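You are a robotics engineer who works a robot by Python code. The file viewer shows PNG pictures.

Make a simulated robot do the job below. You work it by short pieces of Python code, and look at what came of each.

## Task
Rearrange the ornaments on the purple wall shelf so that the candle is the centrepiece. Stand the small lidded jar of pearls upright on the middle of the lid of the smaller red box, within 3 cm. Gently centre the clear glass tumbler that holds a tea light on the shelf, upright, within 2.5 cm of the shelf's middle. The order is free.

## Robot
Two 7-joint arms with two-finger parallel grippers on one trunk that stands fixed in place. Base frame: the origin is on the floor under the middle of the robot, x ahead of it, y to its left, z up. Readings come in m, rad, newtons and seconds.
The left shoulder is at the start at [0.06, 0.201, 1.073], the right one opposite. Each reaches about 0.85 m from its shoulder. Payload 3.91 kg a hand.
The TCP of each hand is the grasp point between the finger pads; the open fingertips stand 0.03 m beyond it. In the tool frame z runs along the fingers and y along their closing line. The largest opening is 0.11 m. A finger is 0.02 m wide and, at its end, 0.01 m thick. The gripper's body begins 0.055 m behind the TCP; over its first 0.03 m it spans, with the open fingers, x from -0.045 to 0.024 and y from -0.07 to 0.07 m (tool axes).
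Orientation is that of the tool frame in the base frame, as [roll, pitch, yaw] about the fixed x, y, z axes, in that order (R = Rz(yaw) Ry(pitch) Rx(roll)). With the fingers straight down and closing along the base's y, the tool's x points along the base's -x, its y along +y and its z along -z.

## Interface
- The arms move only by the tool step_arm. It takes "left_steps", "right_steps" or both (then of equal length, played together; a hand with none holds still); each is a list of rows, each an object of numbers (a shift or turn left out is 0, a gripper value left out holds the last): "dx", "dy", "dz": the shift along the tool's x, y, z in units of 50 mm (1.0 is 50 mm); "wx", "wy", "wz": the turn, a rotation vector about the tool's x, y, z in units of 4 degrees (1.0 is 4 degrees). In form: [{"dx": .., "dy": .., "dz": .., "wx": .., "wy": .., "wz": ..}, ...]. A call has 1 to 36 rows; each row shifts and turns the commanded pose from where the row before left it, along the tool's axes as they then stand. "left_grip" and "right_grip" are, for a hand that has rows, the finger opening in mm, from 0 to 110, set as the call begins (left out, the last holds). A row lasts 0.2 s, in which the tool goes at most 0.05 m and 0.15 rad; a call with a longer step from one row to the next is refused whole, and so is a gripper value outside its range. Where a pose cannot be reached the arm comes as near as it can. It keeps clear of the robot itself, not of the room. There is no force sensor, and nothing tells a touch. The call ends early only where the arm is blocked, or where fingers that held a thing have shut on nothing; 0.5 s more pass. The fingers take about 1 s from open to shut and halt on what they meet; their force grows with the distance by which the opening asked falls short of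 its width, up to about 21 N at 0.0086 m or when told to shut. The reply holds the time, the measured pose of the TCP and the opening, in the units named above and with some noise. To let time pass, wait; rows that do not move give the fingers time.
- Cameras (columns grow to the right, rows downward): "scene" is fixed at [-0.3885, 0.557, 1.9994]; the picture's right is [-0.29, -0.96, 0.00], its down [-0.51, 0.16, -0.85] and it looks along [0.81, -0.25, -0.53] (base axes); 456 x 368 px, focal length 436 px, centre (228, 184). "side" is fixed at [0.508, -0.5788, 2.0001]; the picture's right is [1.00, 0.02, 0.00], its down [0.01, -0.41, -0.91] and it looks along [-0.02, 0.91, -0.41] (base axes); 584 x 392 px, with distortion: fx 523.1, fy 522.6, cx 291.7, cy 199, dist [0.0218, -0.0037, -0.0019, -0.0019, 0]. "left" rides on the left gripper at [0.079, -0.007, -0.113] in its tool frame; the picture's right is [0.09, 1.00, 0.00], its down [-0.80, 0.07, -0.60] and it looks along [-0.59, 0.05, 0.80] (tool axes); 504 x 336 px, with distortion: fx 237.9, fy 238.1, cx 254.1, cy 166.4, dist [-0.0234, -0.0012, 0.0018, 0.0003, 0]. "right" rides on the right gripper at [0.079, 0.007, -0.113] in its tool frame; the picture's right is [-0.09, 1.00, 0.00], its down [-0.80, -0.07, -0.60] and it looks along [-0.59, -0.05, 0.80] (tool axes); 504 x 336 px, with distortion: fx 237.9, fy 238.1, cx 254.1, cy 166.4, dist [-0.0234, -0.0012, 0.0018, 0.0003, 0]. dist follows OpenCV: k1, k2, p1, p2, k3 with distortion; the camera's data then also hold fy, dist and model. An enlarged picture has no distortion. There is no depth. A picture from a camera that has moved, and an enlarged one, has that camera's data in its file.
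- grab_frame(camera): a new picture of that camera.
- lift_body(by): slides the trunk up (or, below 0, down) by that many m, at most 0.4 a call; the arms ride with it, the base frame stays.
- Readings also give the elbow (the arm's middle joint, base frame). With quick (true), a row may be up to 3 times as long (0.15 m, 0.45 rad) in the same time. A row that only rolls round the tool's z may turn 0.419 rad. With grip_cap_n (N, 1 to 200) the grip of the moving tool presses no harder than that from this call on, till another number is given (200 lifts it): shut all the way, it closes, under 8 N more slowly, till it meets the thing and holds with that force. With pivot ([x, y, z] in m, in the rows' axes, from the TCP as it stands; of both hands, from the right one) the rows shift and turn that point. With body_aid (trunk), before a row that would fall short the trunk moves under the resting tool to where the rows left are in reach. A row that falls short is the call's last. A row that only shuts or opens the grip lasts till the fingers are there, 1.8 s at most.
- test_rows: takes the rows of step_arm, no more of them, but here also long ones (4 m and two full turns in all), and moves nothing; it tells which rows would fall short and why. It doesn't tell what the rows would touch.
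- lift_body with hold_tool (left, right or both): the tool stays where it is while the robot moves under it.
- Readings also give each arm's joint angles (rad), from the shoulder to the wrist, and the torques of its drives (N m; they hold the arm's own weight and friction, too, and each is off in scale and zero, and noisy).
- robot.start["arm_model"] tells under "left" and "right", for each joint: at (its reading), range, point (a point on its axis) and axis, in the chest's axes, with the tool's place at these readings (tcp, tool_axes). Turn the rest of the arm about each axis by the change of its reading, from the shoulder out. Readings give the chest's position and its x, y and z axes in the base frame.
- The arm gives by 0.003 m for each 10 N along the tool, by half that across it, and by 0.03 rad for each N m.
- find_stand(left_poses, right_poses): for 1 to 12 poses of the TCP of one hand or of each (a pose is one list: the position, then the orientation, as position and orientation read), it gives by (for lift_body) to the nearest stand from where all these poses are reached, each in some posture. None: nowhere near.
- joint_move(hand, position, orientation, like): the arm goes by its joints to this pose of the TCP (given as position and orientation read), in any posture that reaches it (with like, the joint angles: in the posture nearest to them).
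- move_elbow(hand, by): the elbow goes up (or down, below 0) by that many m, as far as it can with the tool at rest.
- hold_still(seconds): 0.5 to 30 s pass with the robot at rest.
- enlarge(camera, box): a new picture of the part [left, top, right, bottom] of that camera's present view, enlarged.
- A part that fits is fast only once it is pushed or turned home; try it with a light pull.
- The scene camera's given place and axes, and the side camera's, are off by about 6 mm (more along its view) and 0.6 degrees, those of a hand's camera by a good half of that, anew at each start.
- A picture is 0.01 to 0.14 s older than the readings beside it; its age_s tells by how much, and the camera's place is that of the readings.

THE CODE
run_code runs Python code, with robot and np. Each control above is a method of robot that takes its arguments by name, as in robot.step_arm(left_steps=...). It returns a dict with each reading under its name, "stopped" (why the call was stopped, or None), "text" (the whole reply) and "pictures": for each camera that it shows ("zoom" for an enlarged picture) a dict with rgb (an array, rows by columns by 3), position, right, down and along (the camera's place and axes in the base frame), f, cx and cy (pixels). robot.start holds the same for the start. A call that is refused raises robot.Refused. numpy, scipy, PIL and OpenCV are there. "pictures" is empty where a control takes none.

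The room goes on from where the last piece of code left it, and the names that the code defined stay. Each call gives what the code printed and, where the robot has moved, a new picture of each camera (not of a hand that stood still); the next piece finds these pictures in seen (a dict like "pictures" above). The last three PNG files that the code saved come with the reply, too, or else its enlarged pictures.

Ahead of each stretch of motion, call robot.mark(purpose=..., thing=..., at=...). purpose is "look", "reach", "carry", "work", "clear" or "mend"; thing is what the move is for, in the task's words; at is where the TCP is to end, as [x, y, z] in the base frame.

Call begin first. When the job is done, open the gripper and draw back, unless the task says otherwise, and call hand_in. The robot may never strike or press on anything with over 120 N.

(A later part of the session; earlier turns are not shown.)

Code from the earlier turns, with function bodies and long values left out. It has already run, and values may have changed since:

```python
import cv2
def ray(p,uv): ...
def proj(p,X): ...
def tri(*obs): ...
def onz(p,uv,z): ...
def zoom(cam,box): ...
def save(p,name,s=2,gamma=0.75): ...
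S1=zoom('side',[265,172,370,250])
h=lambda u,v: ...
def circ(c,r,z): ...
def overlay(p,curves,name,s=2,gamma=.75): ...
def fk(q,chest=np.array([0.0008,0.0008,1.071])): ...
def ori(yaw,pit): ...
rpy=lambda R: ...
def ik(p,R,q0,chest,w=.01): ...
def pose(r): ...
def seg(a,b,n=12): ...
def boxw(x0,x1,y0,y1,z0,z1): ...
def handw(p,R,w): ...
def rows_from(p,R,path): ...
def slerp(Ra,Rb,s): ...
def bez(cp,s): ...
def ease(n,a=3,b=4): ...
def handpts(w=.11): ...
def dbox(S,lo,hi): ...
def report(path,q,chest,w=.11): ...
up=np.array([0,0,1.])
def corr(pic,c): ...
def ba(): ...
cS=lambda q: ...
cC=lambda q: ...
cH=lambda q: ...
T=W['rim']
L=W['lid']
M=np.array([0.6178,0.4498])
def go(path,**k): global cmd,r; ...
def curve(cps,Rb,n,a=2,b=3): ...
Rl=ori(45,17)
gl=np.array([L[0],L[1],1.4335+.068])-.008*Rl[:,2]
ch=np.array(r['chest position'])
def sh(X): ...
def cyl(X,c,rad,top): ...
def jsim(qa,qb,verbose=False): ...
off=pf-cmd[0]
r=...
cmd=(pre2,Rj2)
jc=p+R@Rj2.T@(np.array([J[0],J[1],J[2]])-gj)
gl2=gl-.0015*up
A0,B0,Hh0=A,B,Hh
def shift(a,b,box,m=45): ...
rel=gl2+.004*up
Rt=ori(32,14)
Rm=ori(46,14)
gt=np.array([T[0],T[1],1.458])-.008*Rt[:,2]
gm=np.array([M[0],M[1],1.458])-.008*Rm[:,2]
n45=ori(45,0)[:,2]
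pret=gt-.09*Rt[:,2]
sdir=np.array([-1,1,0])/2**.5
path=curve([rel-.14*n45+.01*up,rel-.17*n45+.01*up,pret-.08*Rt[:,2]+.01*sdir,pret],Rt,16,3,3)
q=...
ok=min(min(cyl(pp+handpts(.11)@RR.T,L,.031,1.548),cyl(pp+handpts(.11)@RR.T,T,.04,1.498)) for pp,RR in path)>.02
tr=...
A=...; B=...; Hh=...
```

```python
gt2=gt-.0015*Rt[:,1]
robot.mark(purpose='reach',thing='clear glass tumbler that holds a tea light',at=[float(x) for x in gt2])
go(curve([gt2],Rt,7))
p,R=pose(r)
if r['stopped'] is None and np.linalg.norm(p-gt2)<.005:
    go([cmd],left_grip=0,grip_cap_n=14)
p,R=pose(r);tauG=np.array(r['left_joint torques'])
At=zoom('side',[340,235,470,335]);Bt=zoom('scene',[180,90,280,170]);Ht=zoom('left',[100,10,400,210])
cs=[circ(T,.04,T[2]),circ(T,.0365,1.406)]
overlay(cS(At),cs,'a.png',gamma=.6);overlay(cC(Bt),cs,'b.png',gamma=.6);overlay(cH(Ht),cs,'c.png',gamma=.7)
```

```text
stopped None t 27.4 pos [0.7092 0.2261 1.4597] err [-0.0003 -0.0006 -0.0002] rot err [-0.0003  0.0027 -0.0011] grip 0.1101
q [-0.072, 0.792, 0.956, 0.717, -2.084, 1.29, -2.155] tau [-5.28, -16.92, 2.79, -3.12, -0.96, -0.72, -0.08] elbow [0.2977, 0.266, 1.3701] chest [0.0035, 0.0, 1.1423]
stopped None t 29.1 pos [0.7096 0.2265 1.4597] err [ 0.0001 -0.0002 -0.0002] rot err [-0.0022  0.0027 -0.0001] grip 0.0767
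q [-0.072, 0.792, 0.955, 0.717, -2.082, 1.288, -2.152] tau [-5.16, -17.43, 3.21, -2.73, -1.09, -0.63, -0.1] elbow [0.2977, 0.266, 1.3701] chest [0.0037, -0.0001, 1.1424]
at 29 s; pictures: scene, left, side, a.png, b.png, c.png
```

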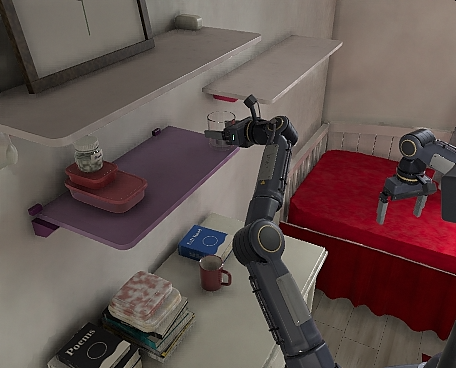

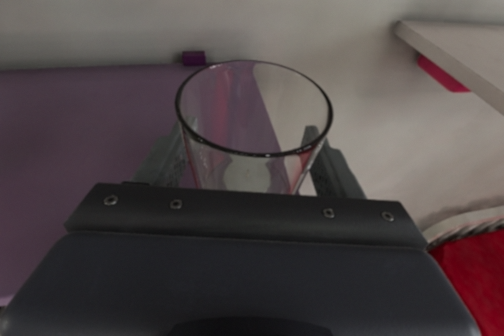

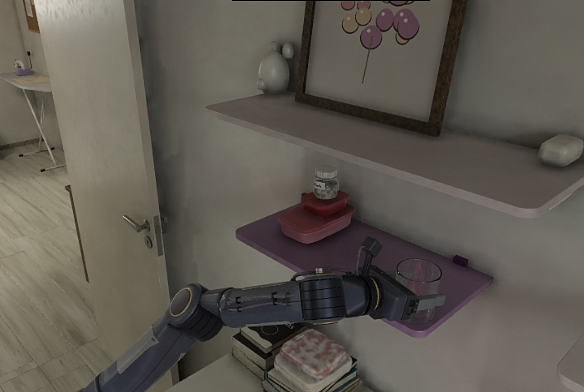

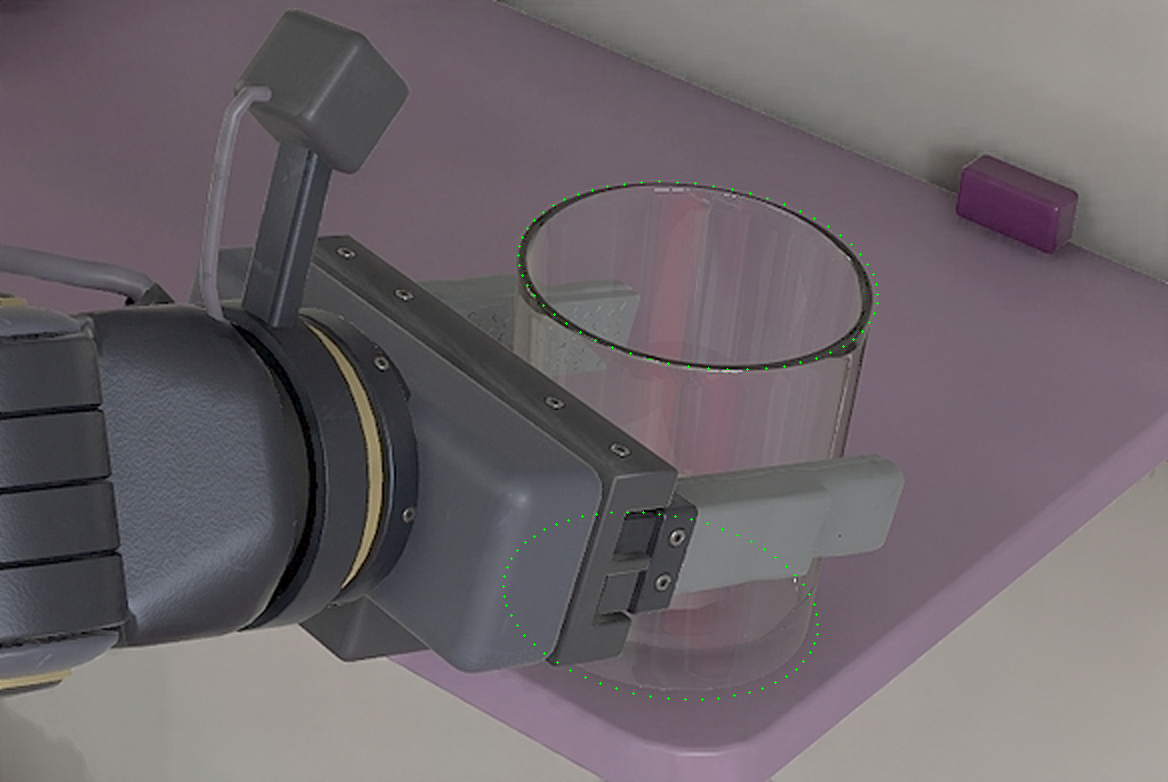

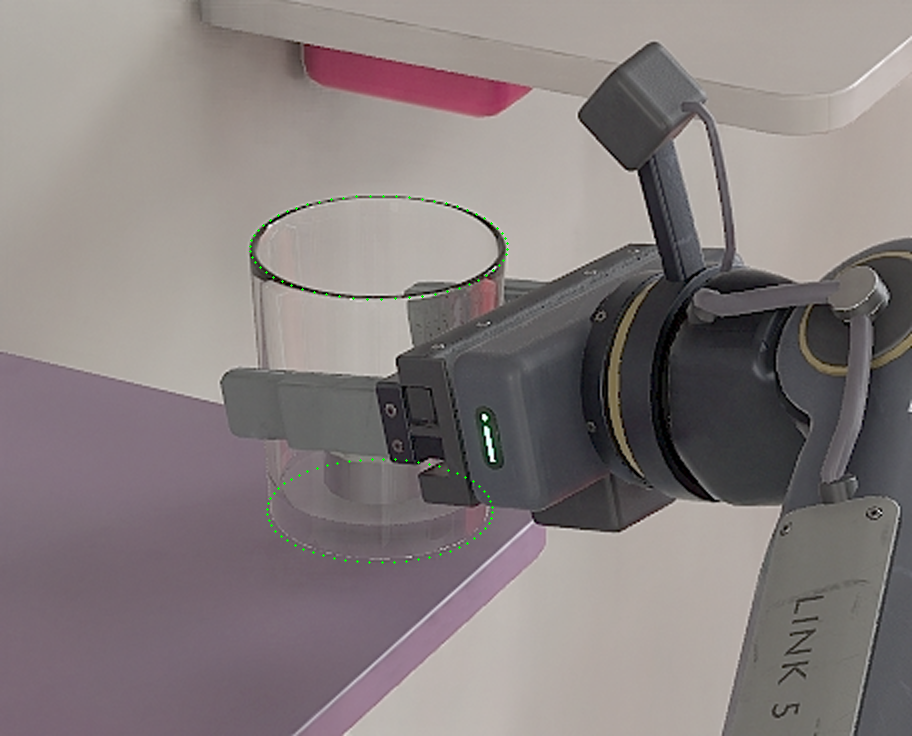

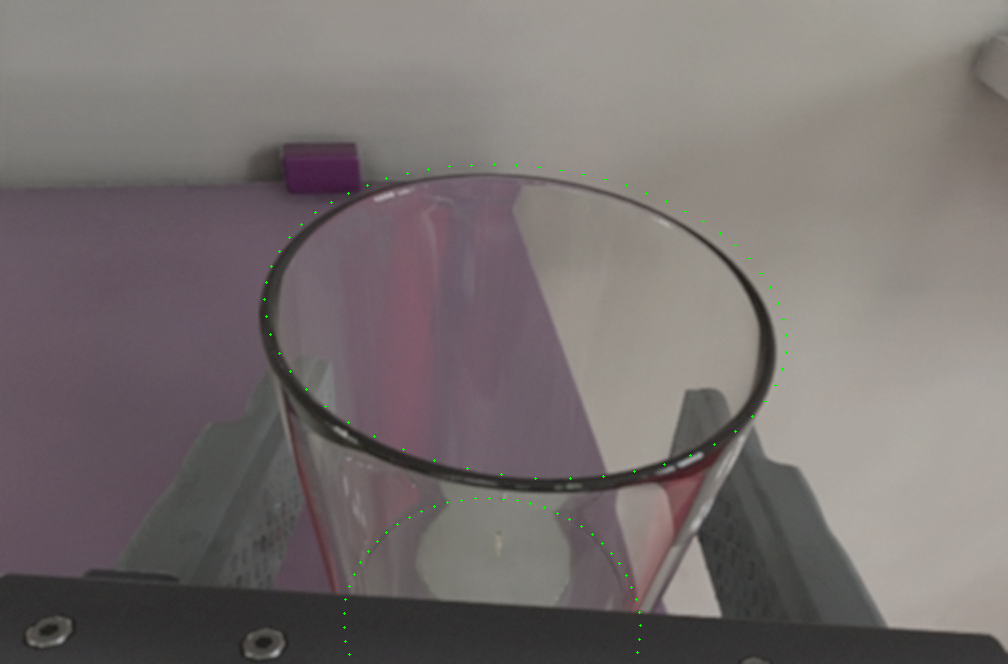

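```python
dl=gm-gt2
ab=gm+.009*up
path=curve([gt2+.035*up,gt2+.1*dl+.03*up,gm-.1*dl+.025*up,gm+.03*up,ab],Rm,16,4,5)
print(np.array([sh(pp)[0] for pp,_ in path]))
tr=robot.test_rows(left_steps=rows_from(*cmd,path+[(gm,Rm)]))['text'];print(tr)
if tr.startswith('every row'):
    robot.mark(purpose='carry',thing='clear glass tumbler that holds a tea light',at=[float(x) for x in gm])
    go(path)
    p,R=pose(r)
    A0=zoom('side',[295,190,425,290]);B0=zoom('scene',[105,110,205,195]);Hh0=zoom('left',[100,10,400,210])
    cs=[circ(M,.04,T[2]+.009),circ(M,.0365,1.406+.009)]
    overlay(cS(A0),cs,'a.png',gamma=.6);overlay(cC(B0),cs,'b.png',gamma=.6);overlay(cH(Hh0),cs,'c.png',gamma=.7)
    print('slip',shift(Ht,Hh0,(270,380,760,510)))
```

```text
[[-0.2224  0.0391  1.4644]
 [-0.2199  0.04    1.4729]
 [-0.2098  0.0439  1.4807]
 [-0.1934  0.0502  1.4847]
 [-0.1724  0.0582  1.4867]
 [-0.1514  0.0663  1.4875]
 [-0.1304  0.0743  1.4877]
 [-0.1093  0.0824  1.4875]
 [-0.0883  0.0904  1.4871]
 [-0.0673  0.0985  1.4864]
 [-0.0463  0.1065  1.4853]
 [-0.0288  0.1132  1.4839]
 [-0.0149  0.1185  1.4817]
 [-0.005   0.1223  1.4782]
 [-0.0005  0.124   1.4727]
 [-0.0001  0.1242  1.4689]]
every row is in reach
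stopped None t 33.4 pos [0.6119 0.4438 1.47  ] err [-0.0005 -0.0004  0.0011] rot err [-0.0035 -0.0016 -0.004 ] grip 0.0767
q [0.503, 0.454, 1.033, 1.026, -1.876, 1.206, -2.101] tau [-4.14, -16.29, 4.27, -4.49, -1.63, -1.02, -0.02] elbow [0.188, 0.3727, 1.4017] chest [0.0028, 0.0006, 1.1429]
slip (np.float64(-0.7), np.float64(-0.28), 0.574)
at 33 s; pictures: scene, left, side, a.png, b.png, c.png
```

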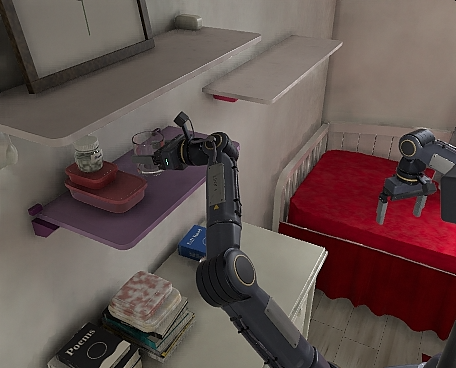

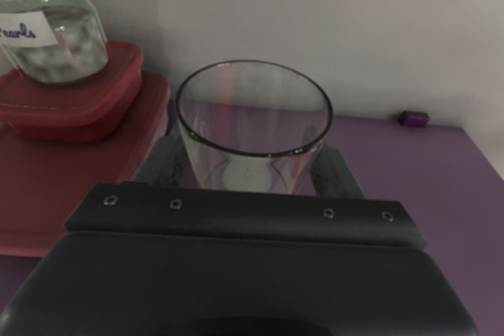

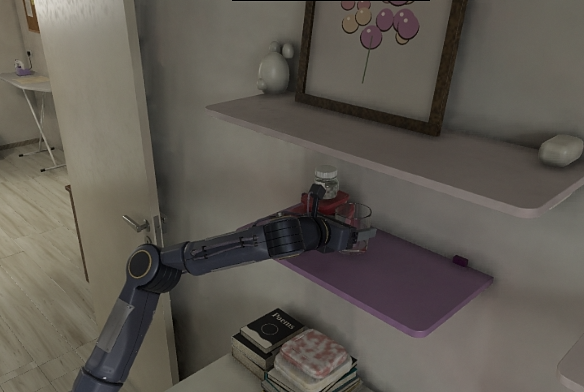

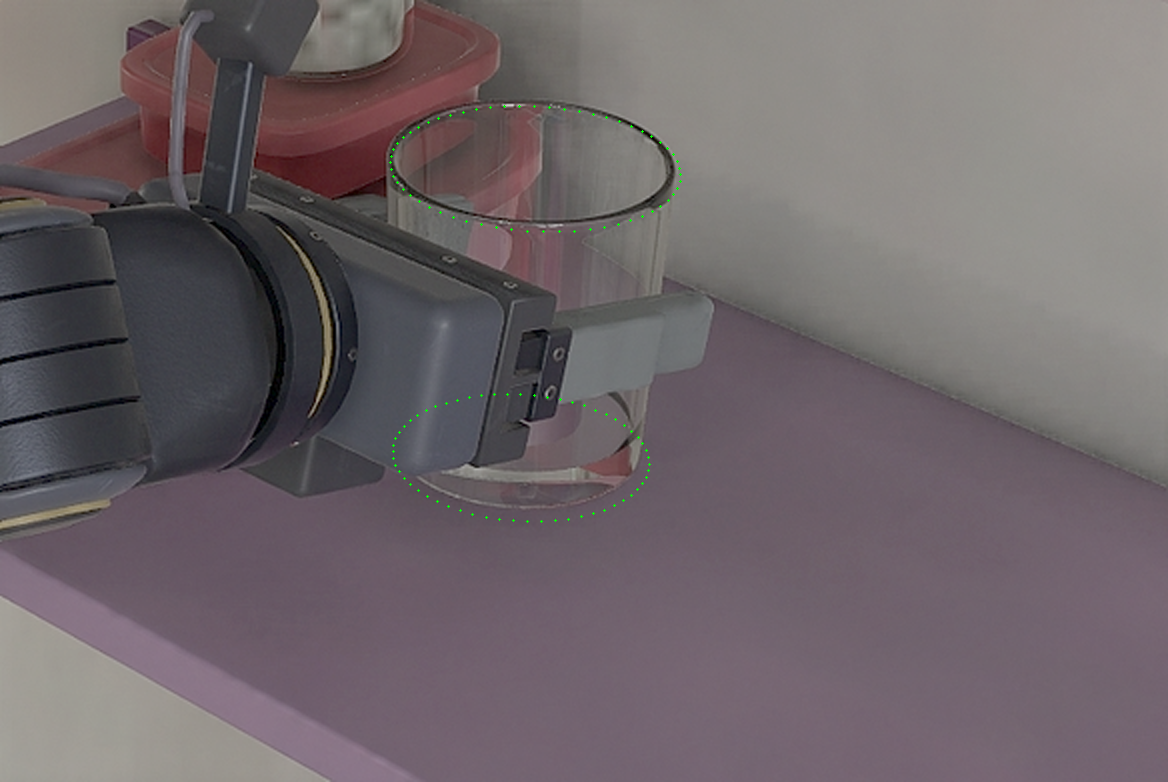

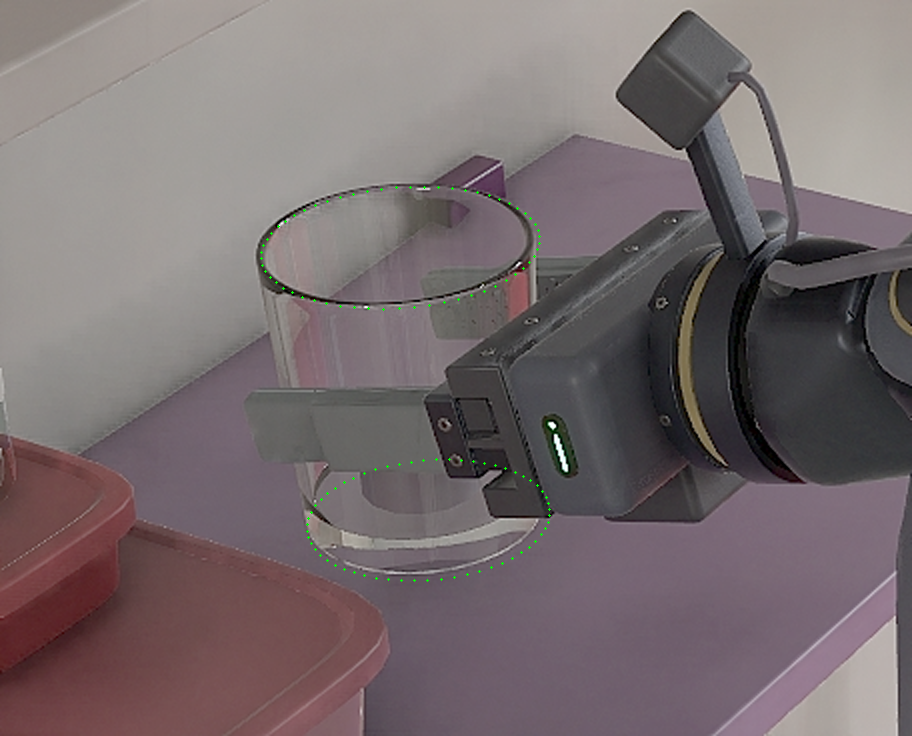

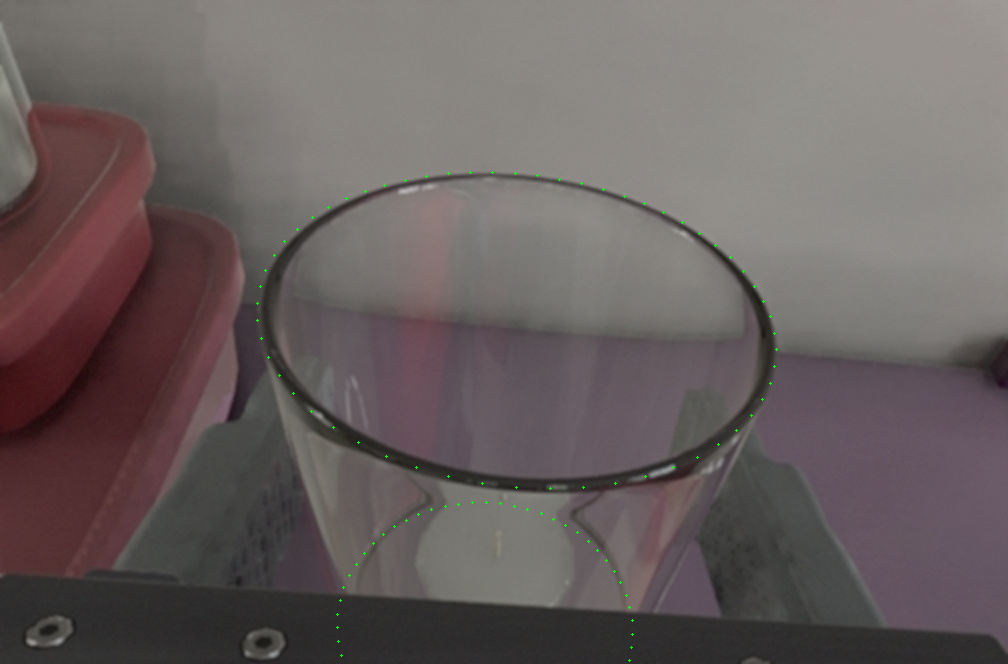

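```python
gm2=gm-.0015*up
robot.mark(purpose='carry',thing='clear glass tumbler that holds a tea light',at=[float(x) for x in gm2])
go(curve([gm2],Rm,6,0,4))
A=zoom('side',[295,190,425,290]);B=zoom('scene',[105,110,205,195])
save(A,'a.png',gamma=.6);save(B,'b.png',gamma=.6)
print('finger',shift(A0,A,(515,320,640,400)),'expected',np.diff(proj(cS(A),[ab+.04*Rm[:,1]-.03*Rm[:,2],gm2+.04*Rm[:,1]-.03*Rm[:,2]]),axis=0))
```

```text
stopped None t 34.6 pos [0.613  0.4431 1.4593] err [ 0.0006 -0.0011  0.0009] rot err [-0.003  -0.001  -0.0021] grip 0.0767
q [0.52, 0.45, 1.026, 1.063, -1.88, 1.194, -2.065] tau [-3.58, -14.92, 3.99, -4.73, -1.28, -0.92, -0.08] elbow [0.1883, 0.373, 1.4037] chest [0.0028, 0.0005, 1.143]
finger (np.float64(2.03), np.float64(18.84), 0.995) expected [[-0.9133 17.1991]]
at 35 s; pictures: scene, left, side, a.png, b.png
```

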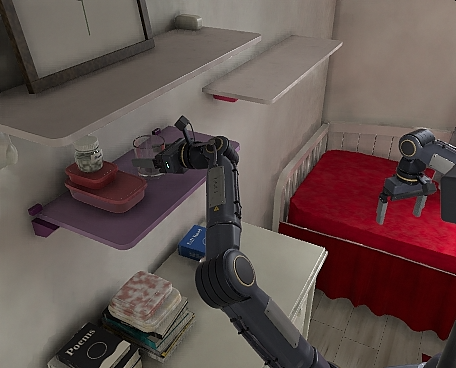

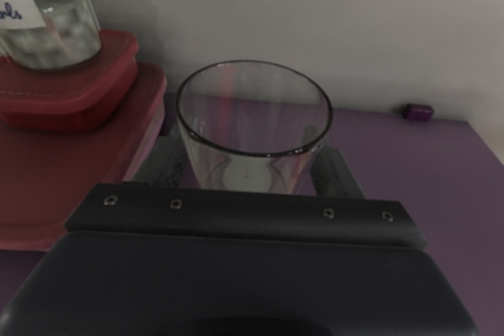

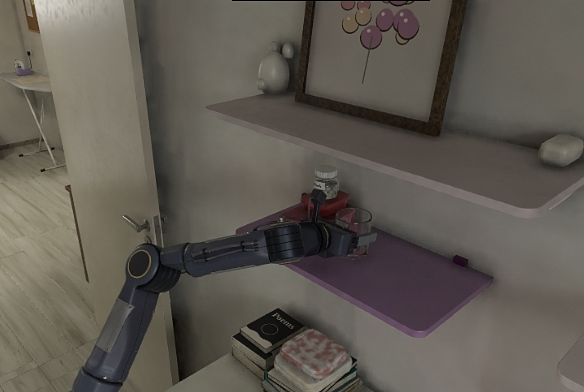

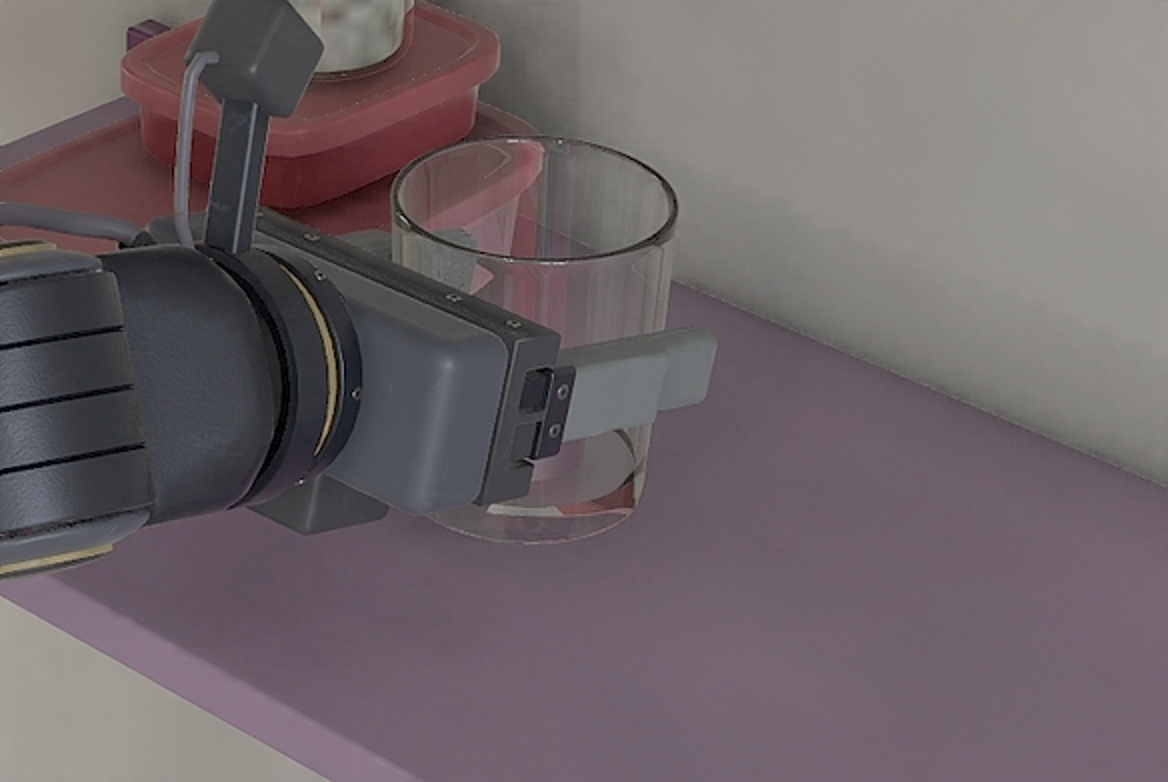

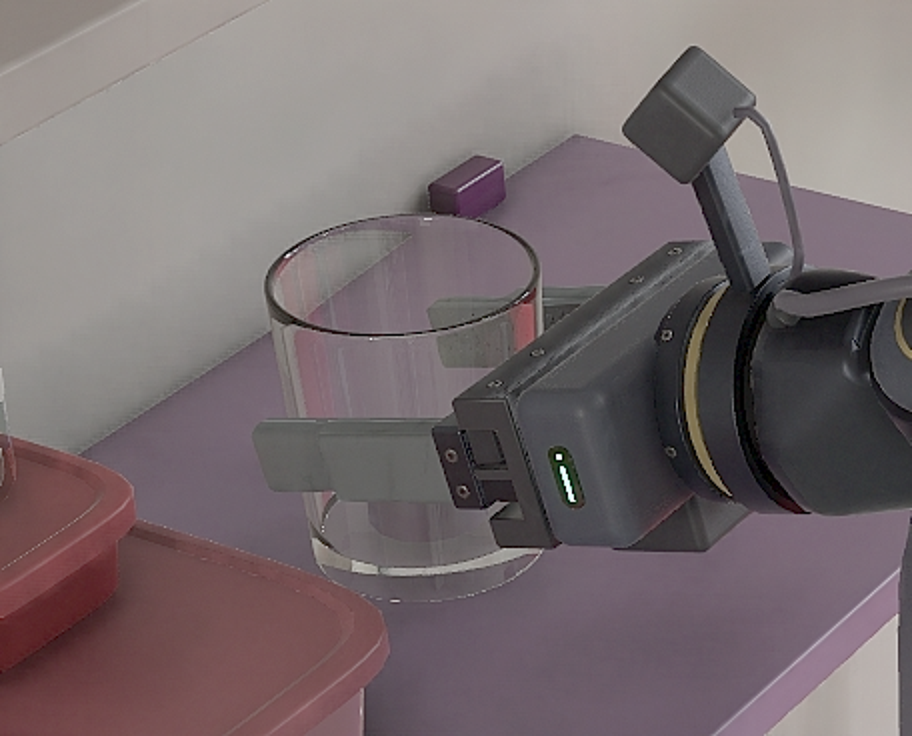

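```python
gm3=gm2-.0016*up
robot.mark(purpose='carry',thing='clear glass tumbler that holds a tea light',at=[float(x) for x in gm3])
A1=A
go([((gm2+gm3)/2,Rm),(gm3,Rm)])
A=zoom('side',[295,190,425,290]);B=zoom('scene',[105,110,205,195])
save(A,'a.png',gamma=.6);save(B,'b.png',gamma=.6)
print('finger',shift(A1,A,(520,355,645,440)))
```

```text
stopped None t 35.3 pos [0.6127 0.4431 1.4593] err [ 0.0003 -0.0011  0.0025] rot err [-0.0003 -0.004  -0.0051] grip 0.0767
q [0.525, 0.449, 1.025, 1.068, -1.881, 1.189, -2.059] tau [-2.48, -12.15, 2.84, -2.32, 0.07, 0.41, 0.06] elbow [0.1866, 0.3757, 1.4023] chest [0.0028, 0.0003, 1.1431]
finger (np.float64(-0.63), np.float64(0.29), 0.994)
at 35 s; pictures: scene, side, a.png, b.png
```

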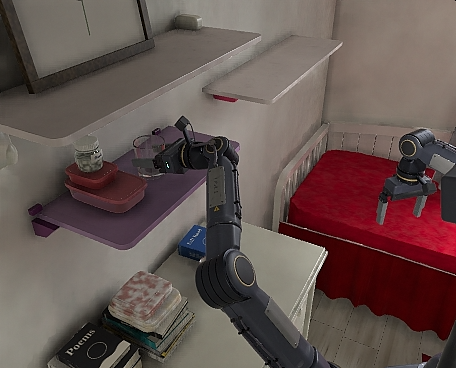

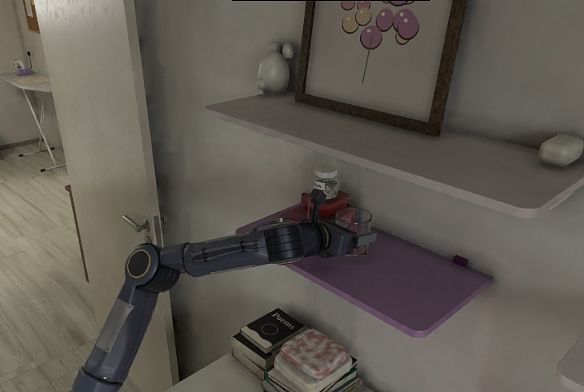

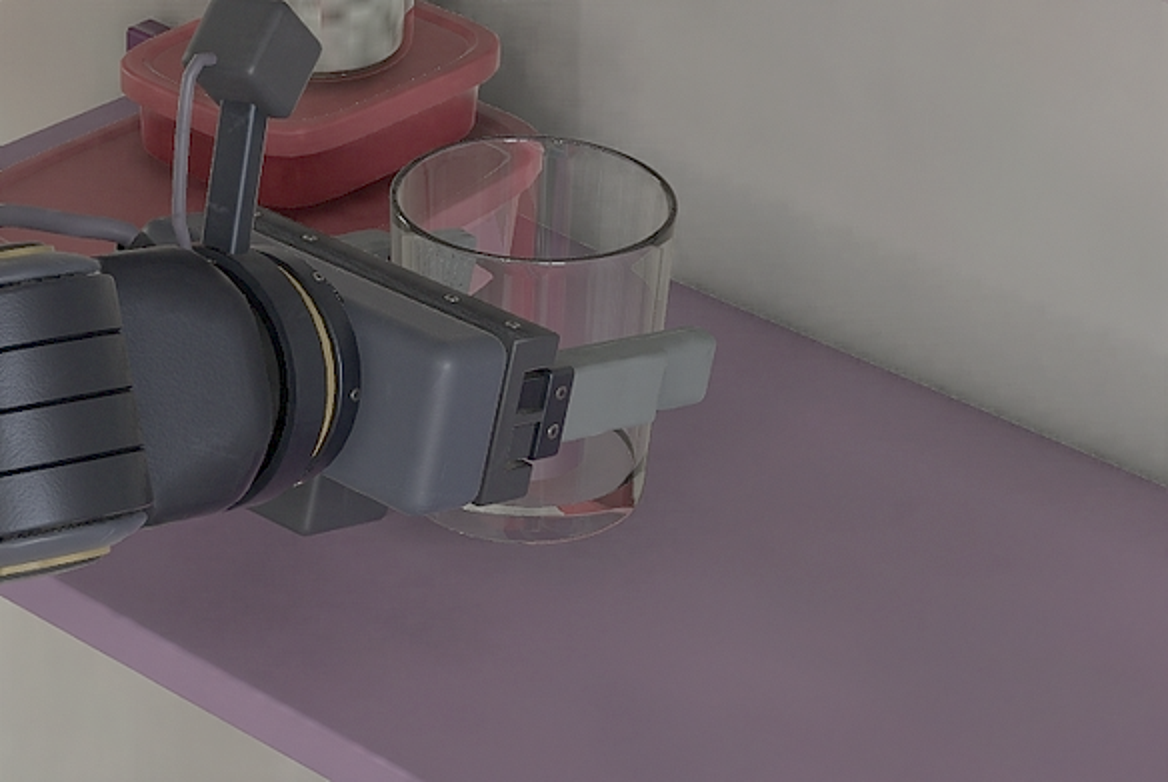

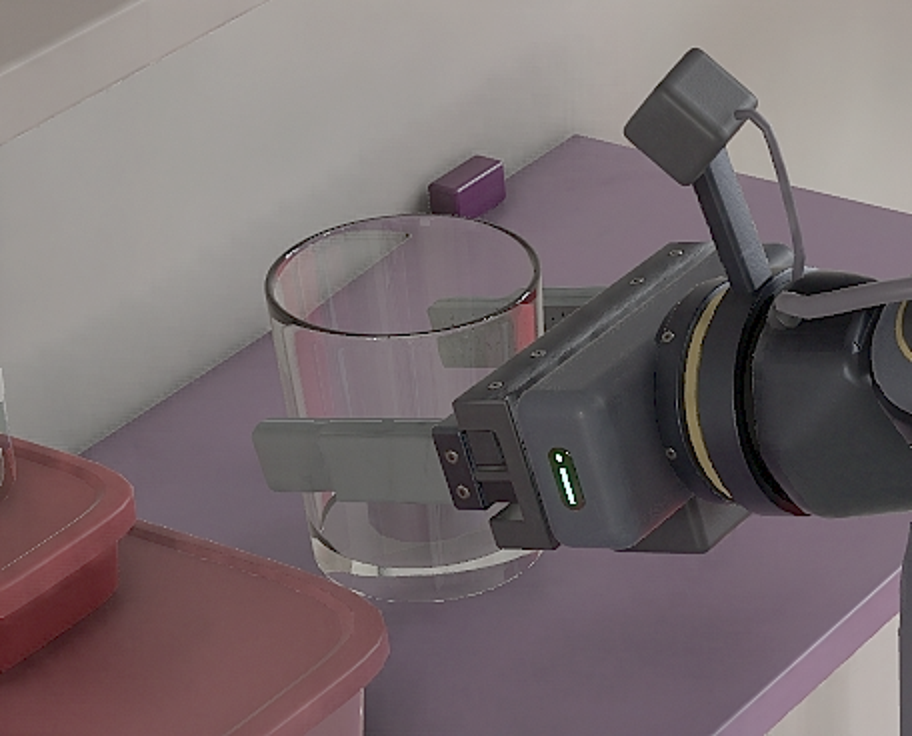

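```python
back=gm-.19*Rm[:,2]
robot.mark(purpose='clear',thing='clear glass tumbler that holds a tea light',at=[float(x) for x in back])
go([(gm3+.001*up,Rm)]*3,left_grip=102)
path=curve([back],Rm,9,3,3)
tr=robot.test_rows(left_steps=rows_from(*cmd,path))['text'];print(tr)
if r['left_grip_width']>.098 and tr.startswith('every row'):
    go(path)
A=zoom('side',[220,150,510,345]);B=zoom('scene',[15,85,255,265])
cs=[circ(M,.04,T[2]),circ(M,.0365,1.406),np.array([[M[0],M[1],1.406]])]
overlay(cS(A),cs,'a.png',gamma=.7);overlay(cC(B),cs,'b.png',gamma=.7)
```

```text
stopped None t 36.2 pos [0.6126 0.4443 1.4593] err [0.0002 0.0001 0.0015] rot err [ 0.0017 -0.0005  0.0006] grip 0.1017
q [0.518, 0.45, 1.021, 1.068, -1.883, 1.196, -2.059] tau [-4.28, -13.88, 3.89, -4.28, -1.02, -0.74, -0.1] elbow [0.1847, 0.3756, 1.4033] chest [0.0026, 0.0004, 1.1429]
every row is in reach
stopped None t 39.1 pos [0.484  0.3121 1.5062] err [-0.0003  0.0005  0.0003] rot err [ 0.0021 -0.0001  0.0016] grip 0.1017
q [0.435, 0.136, 1.126, 1.374, -1.7, 1.499, -1.948] tau [-2.72, -7.73, 2.75, -5.24, -1.24, -0.56, -0.11] elbow [0.1006, 0.3351, 1.4518] chest [0.0013, 0.0, 1.1419]
at 39 s; pictures: scene, left, side, a.png, b.png
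```

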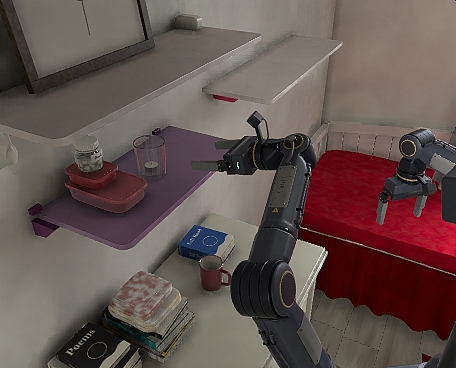

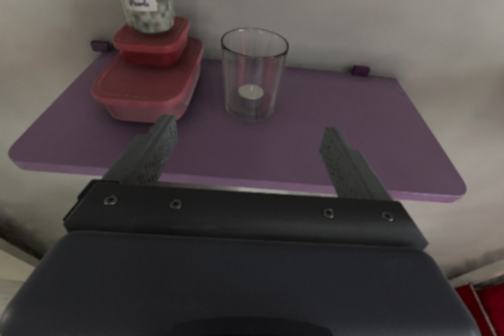

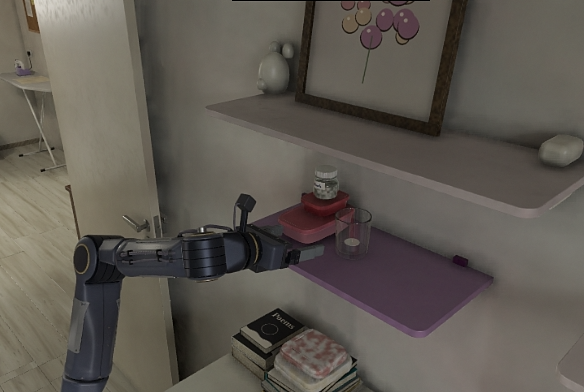

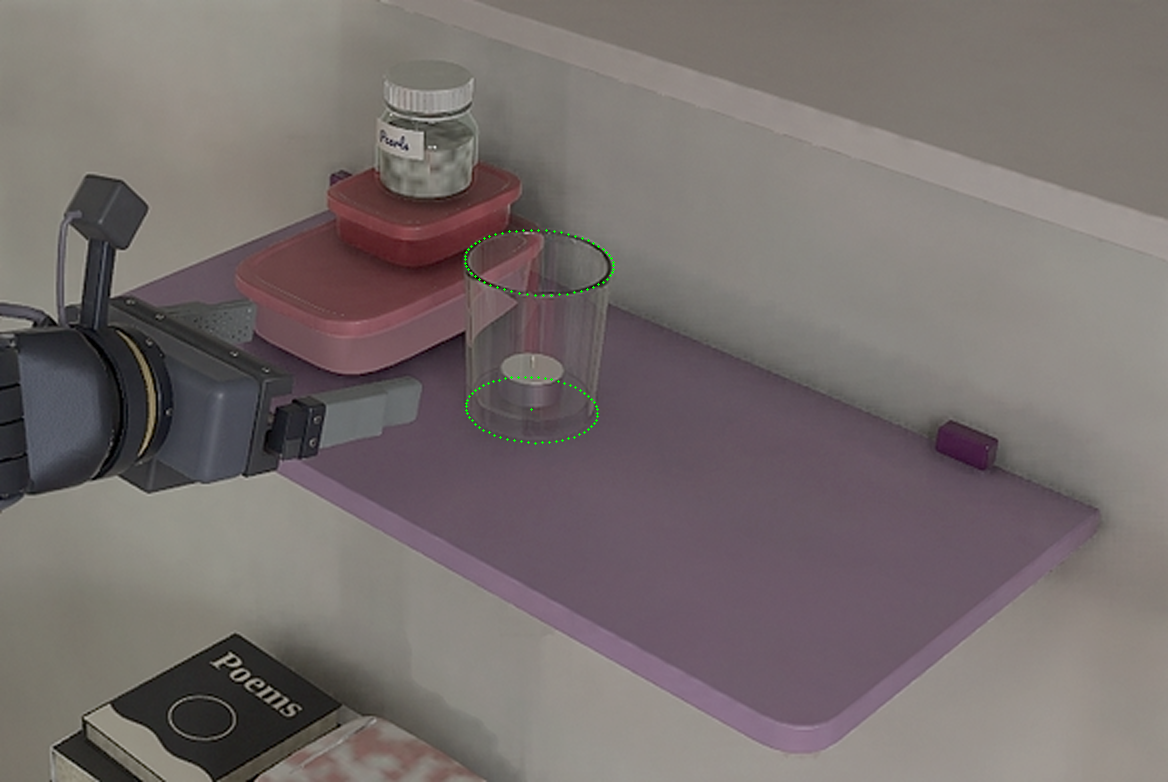

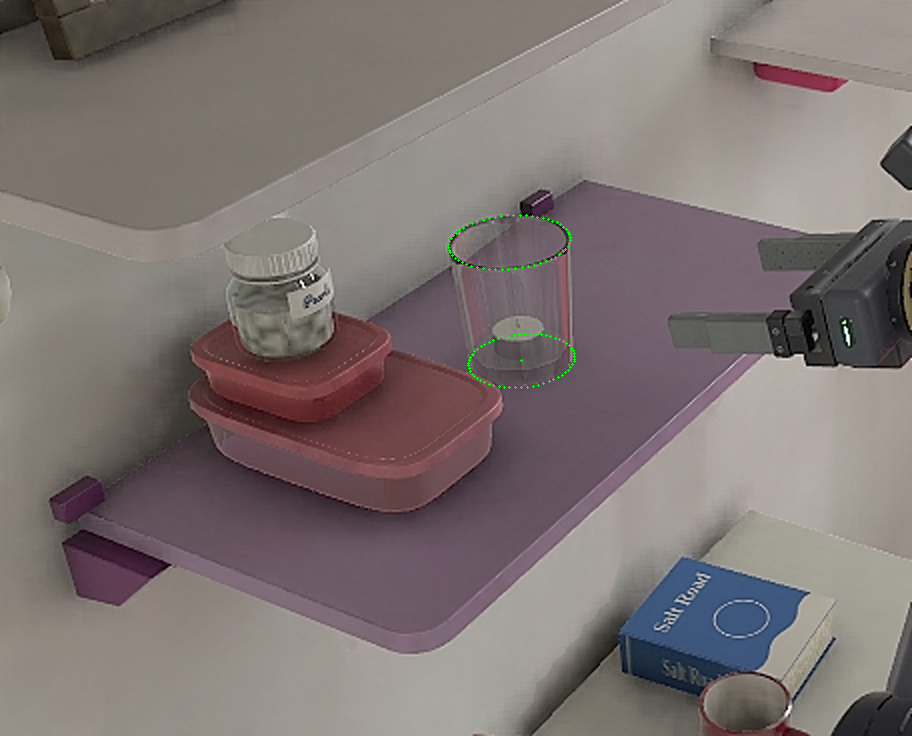

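Request:
hand_in()

```text
Handed in.
```

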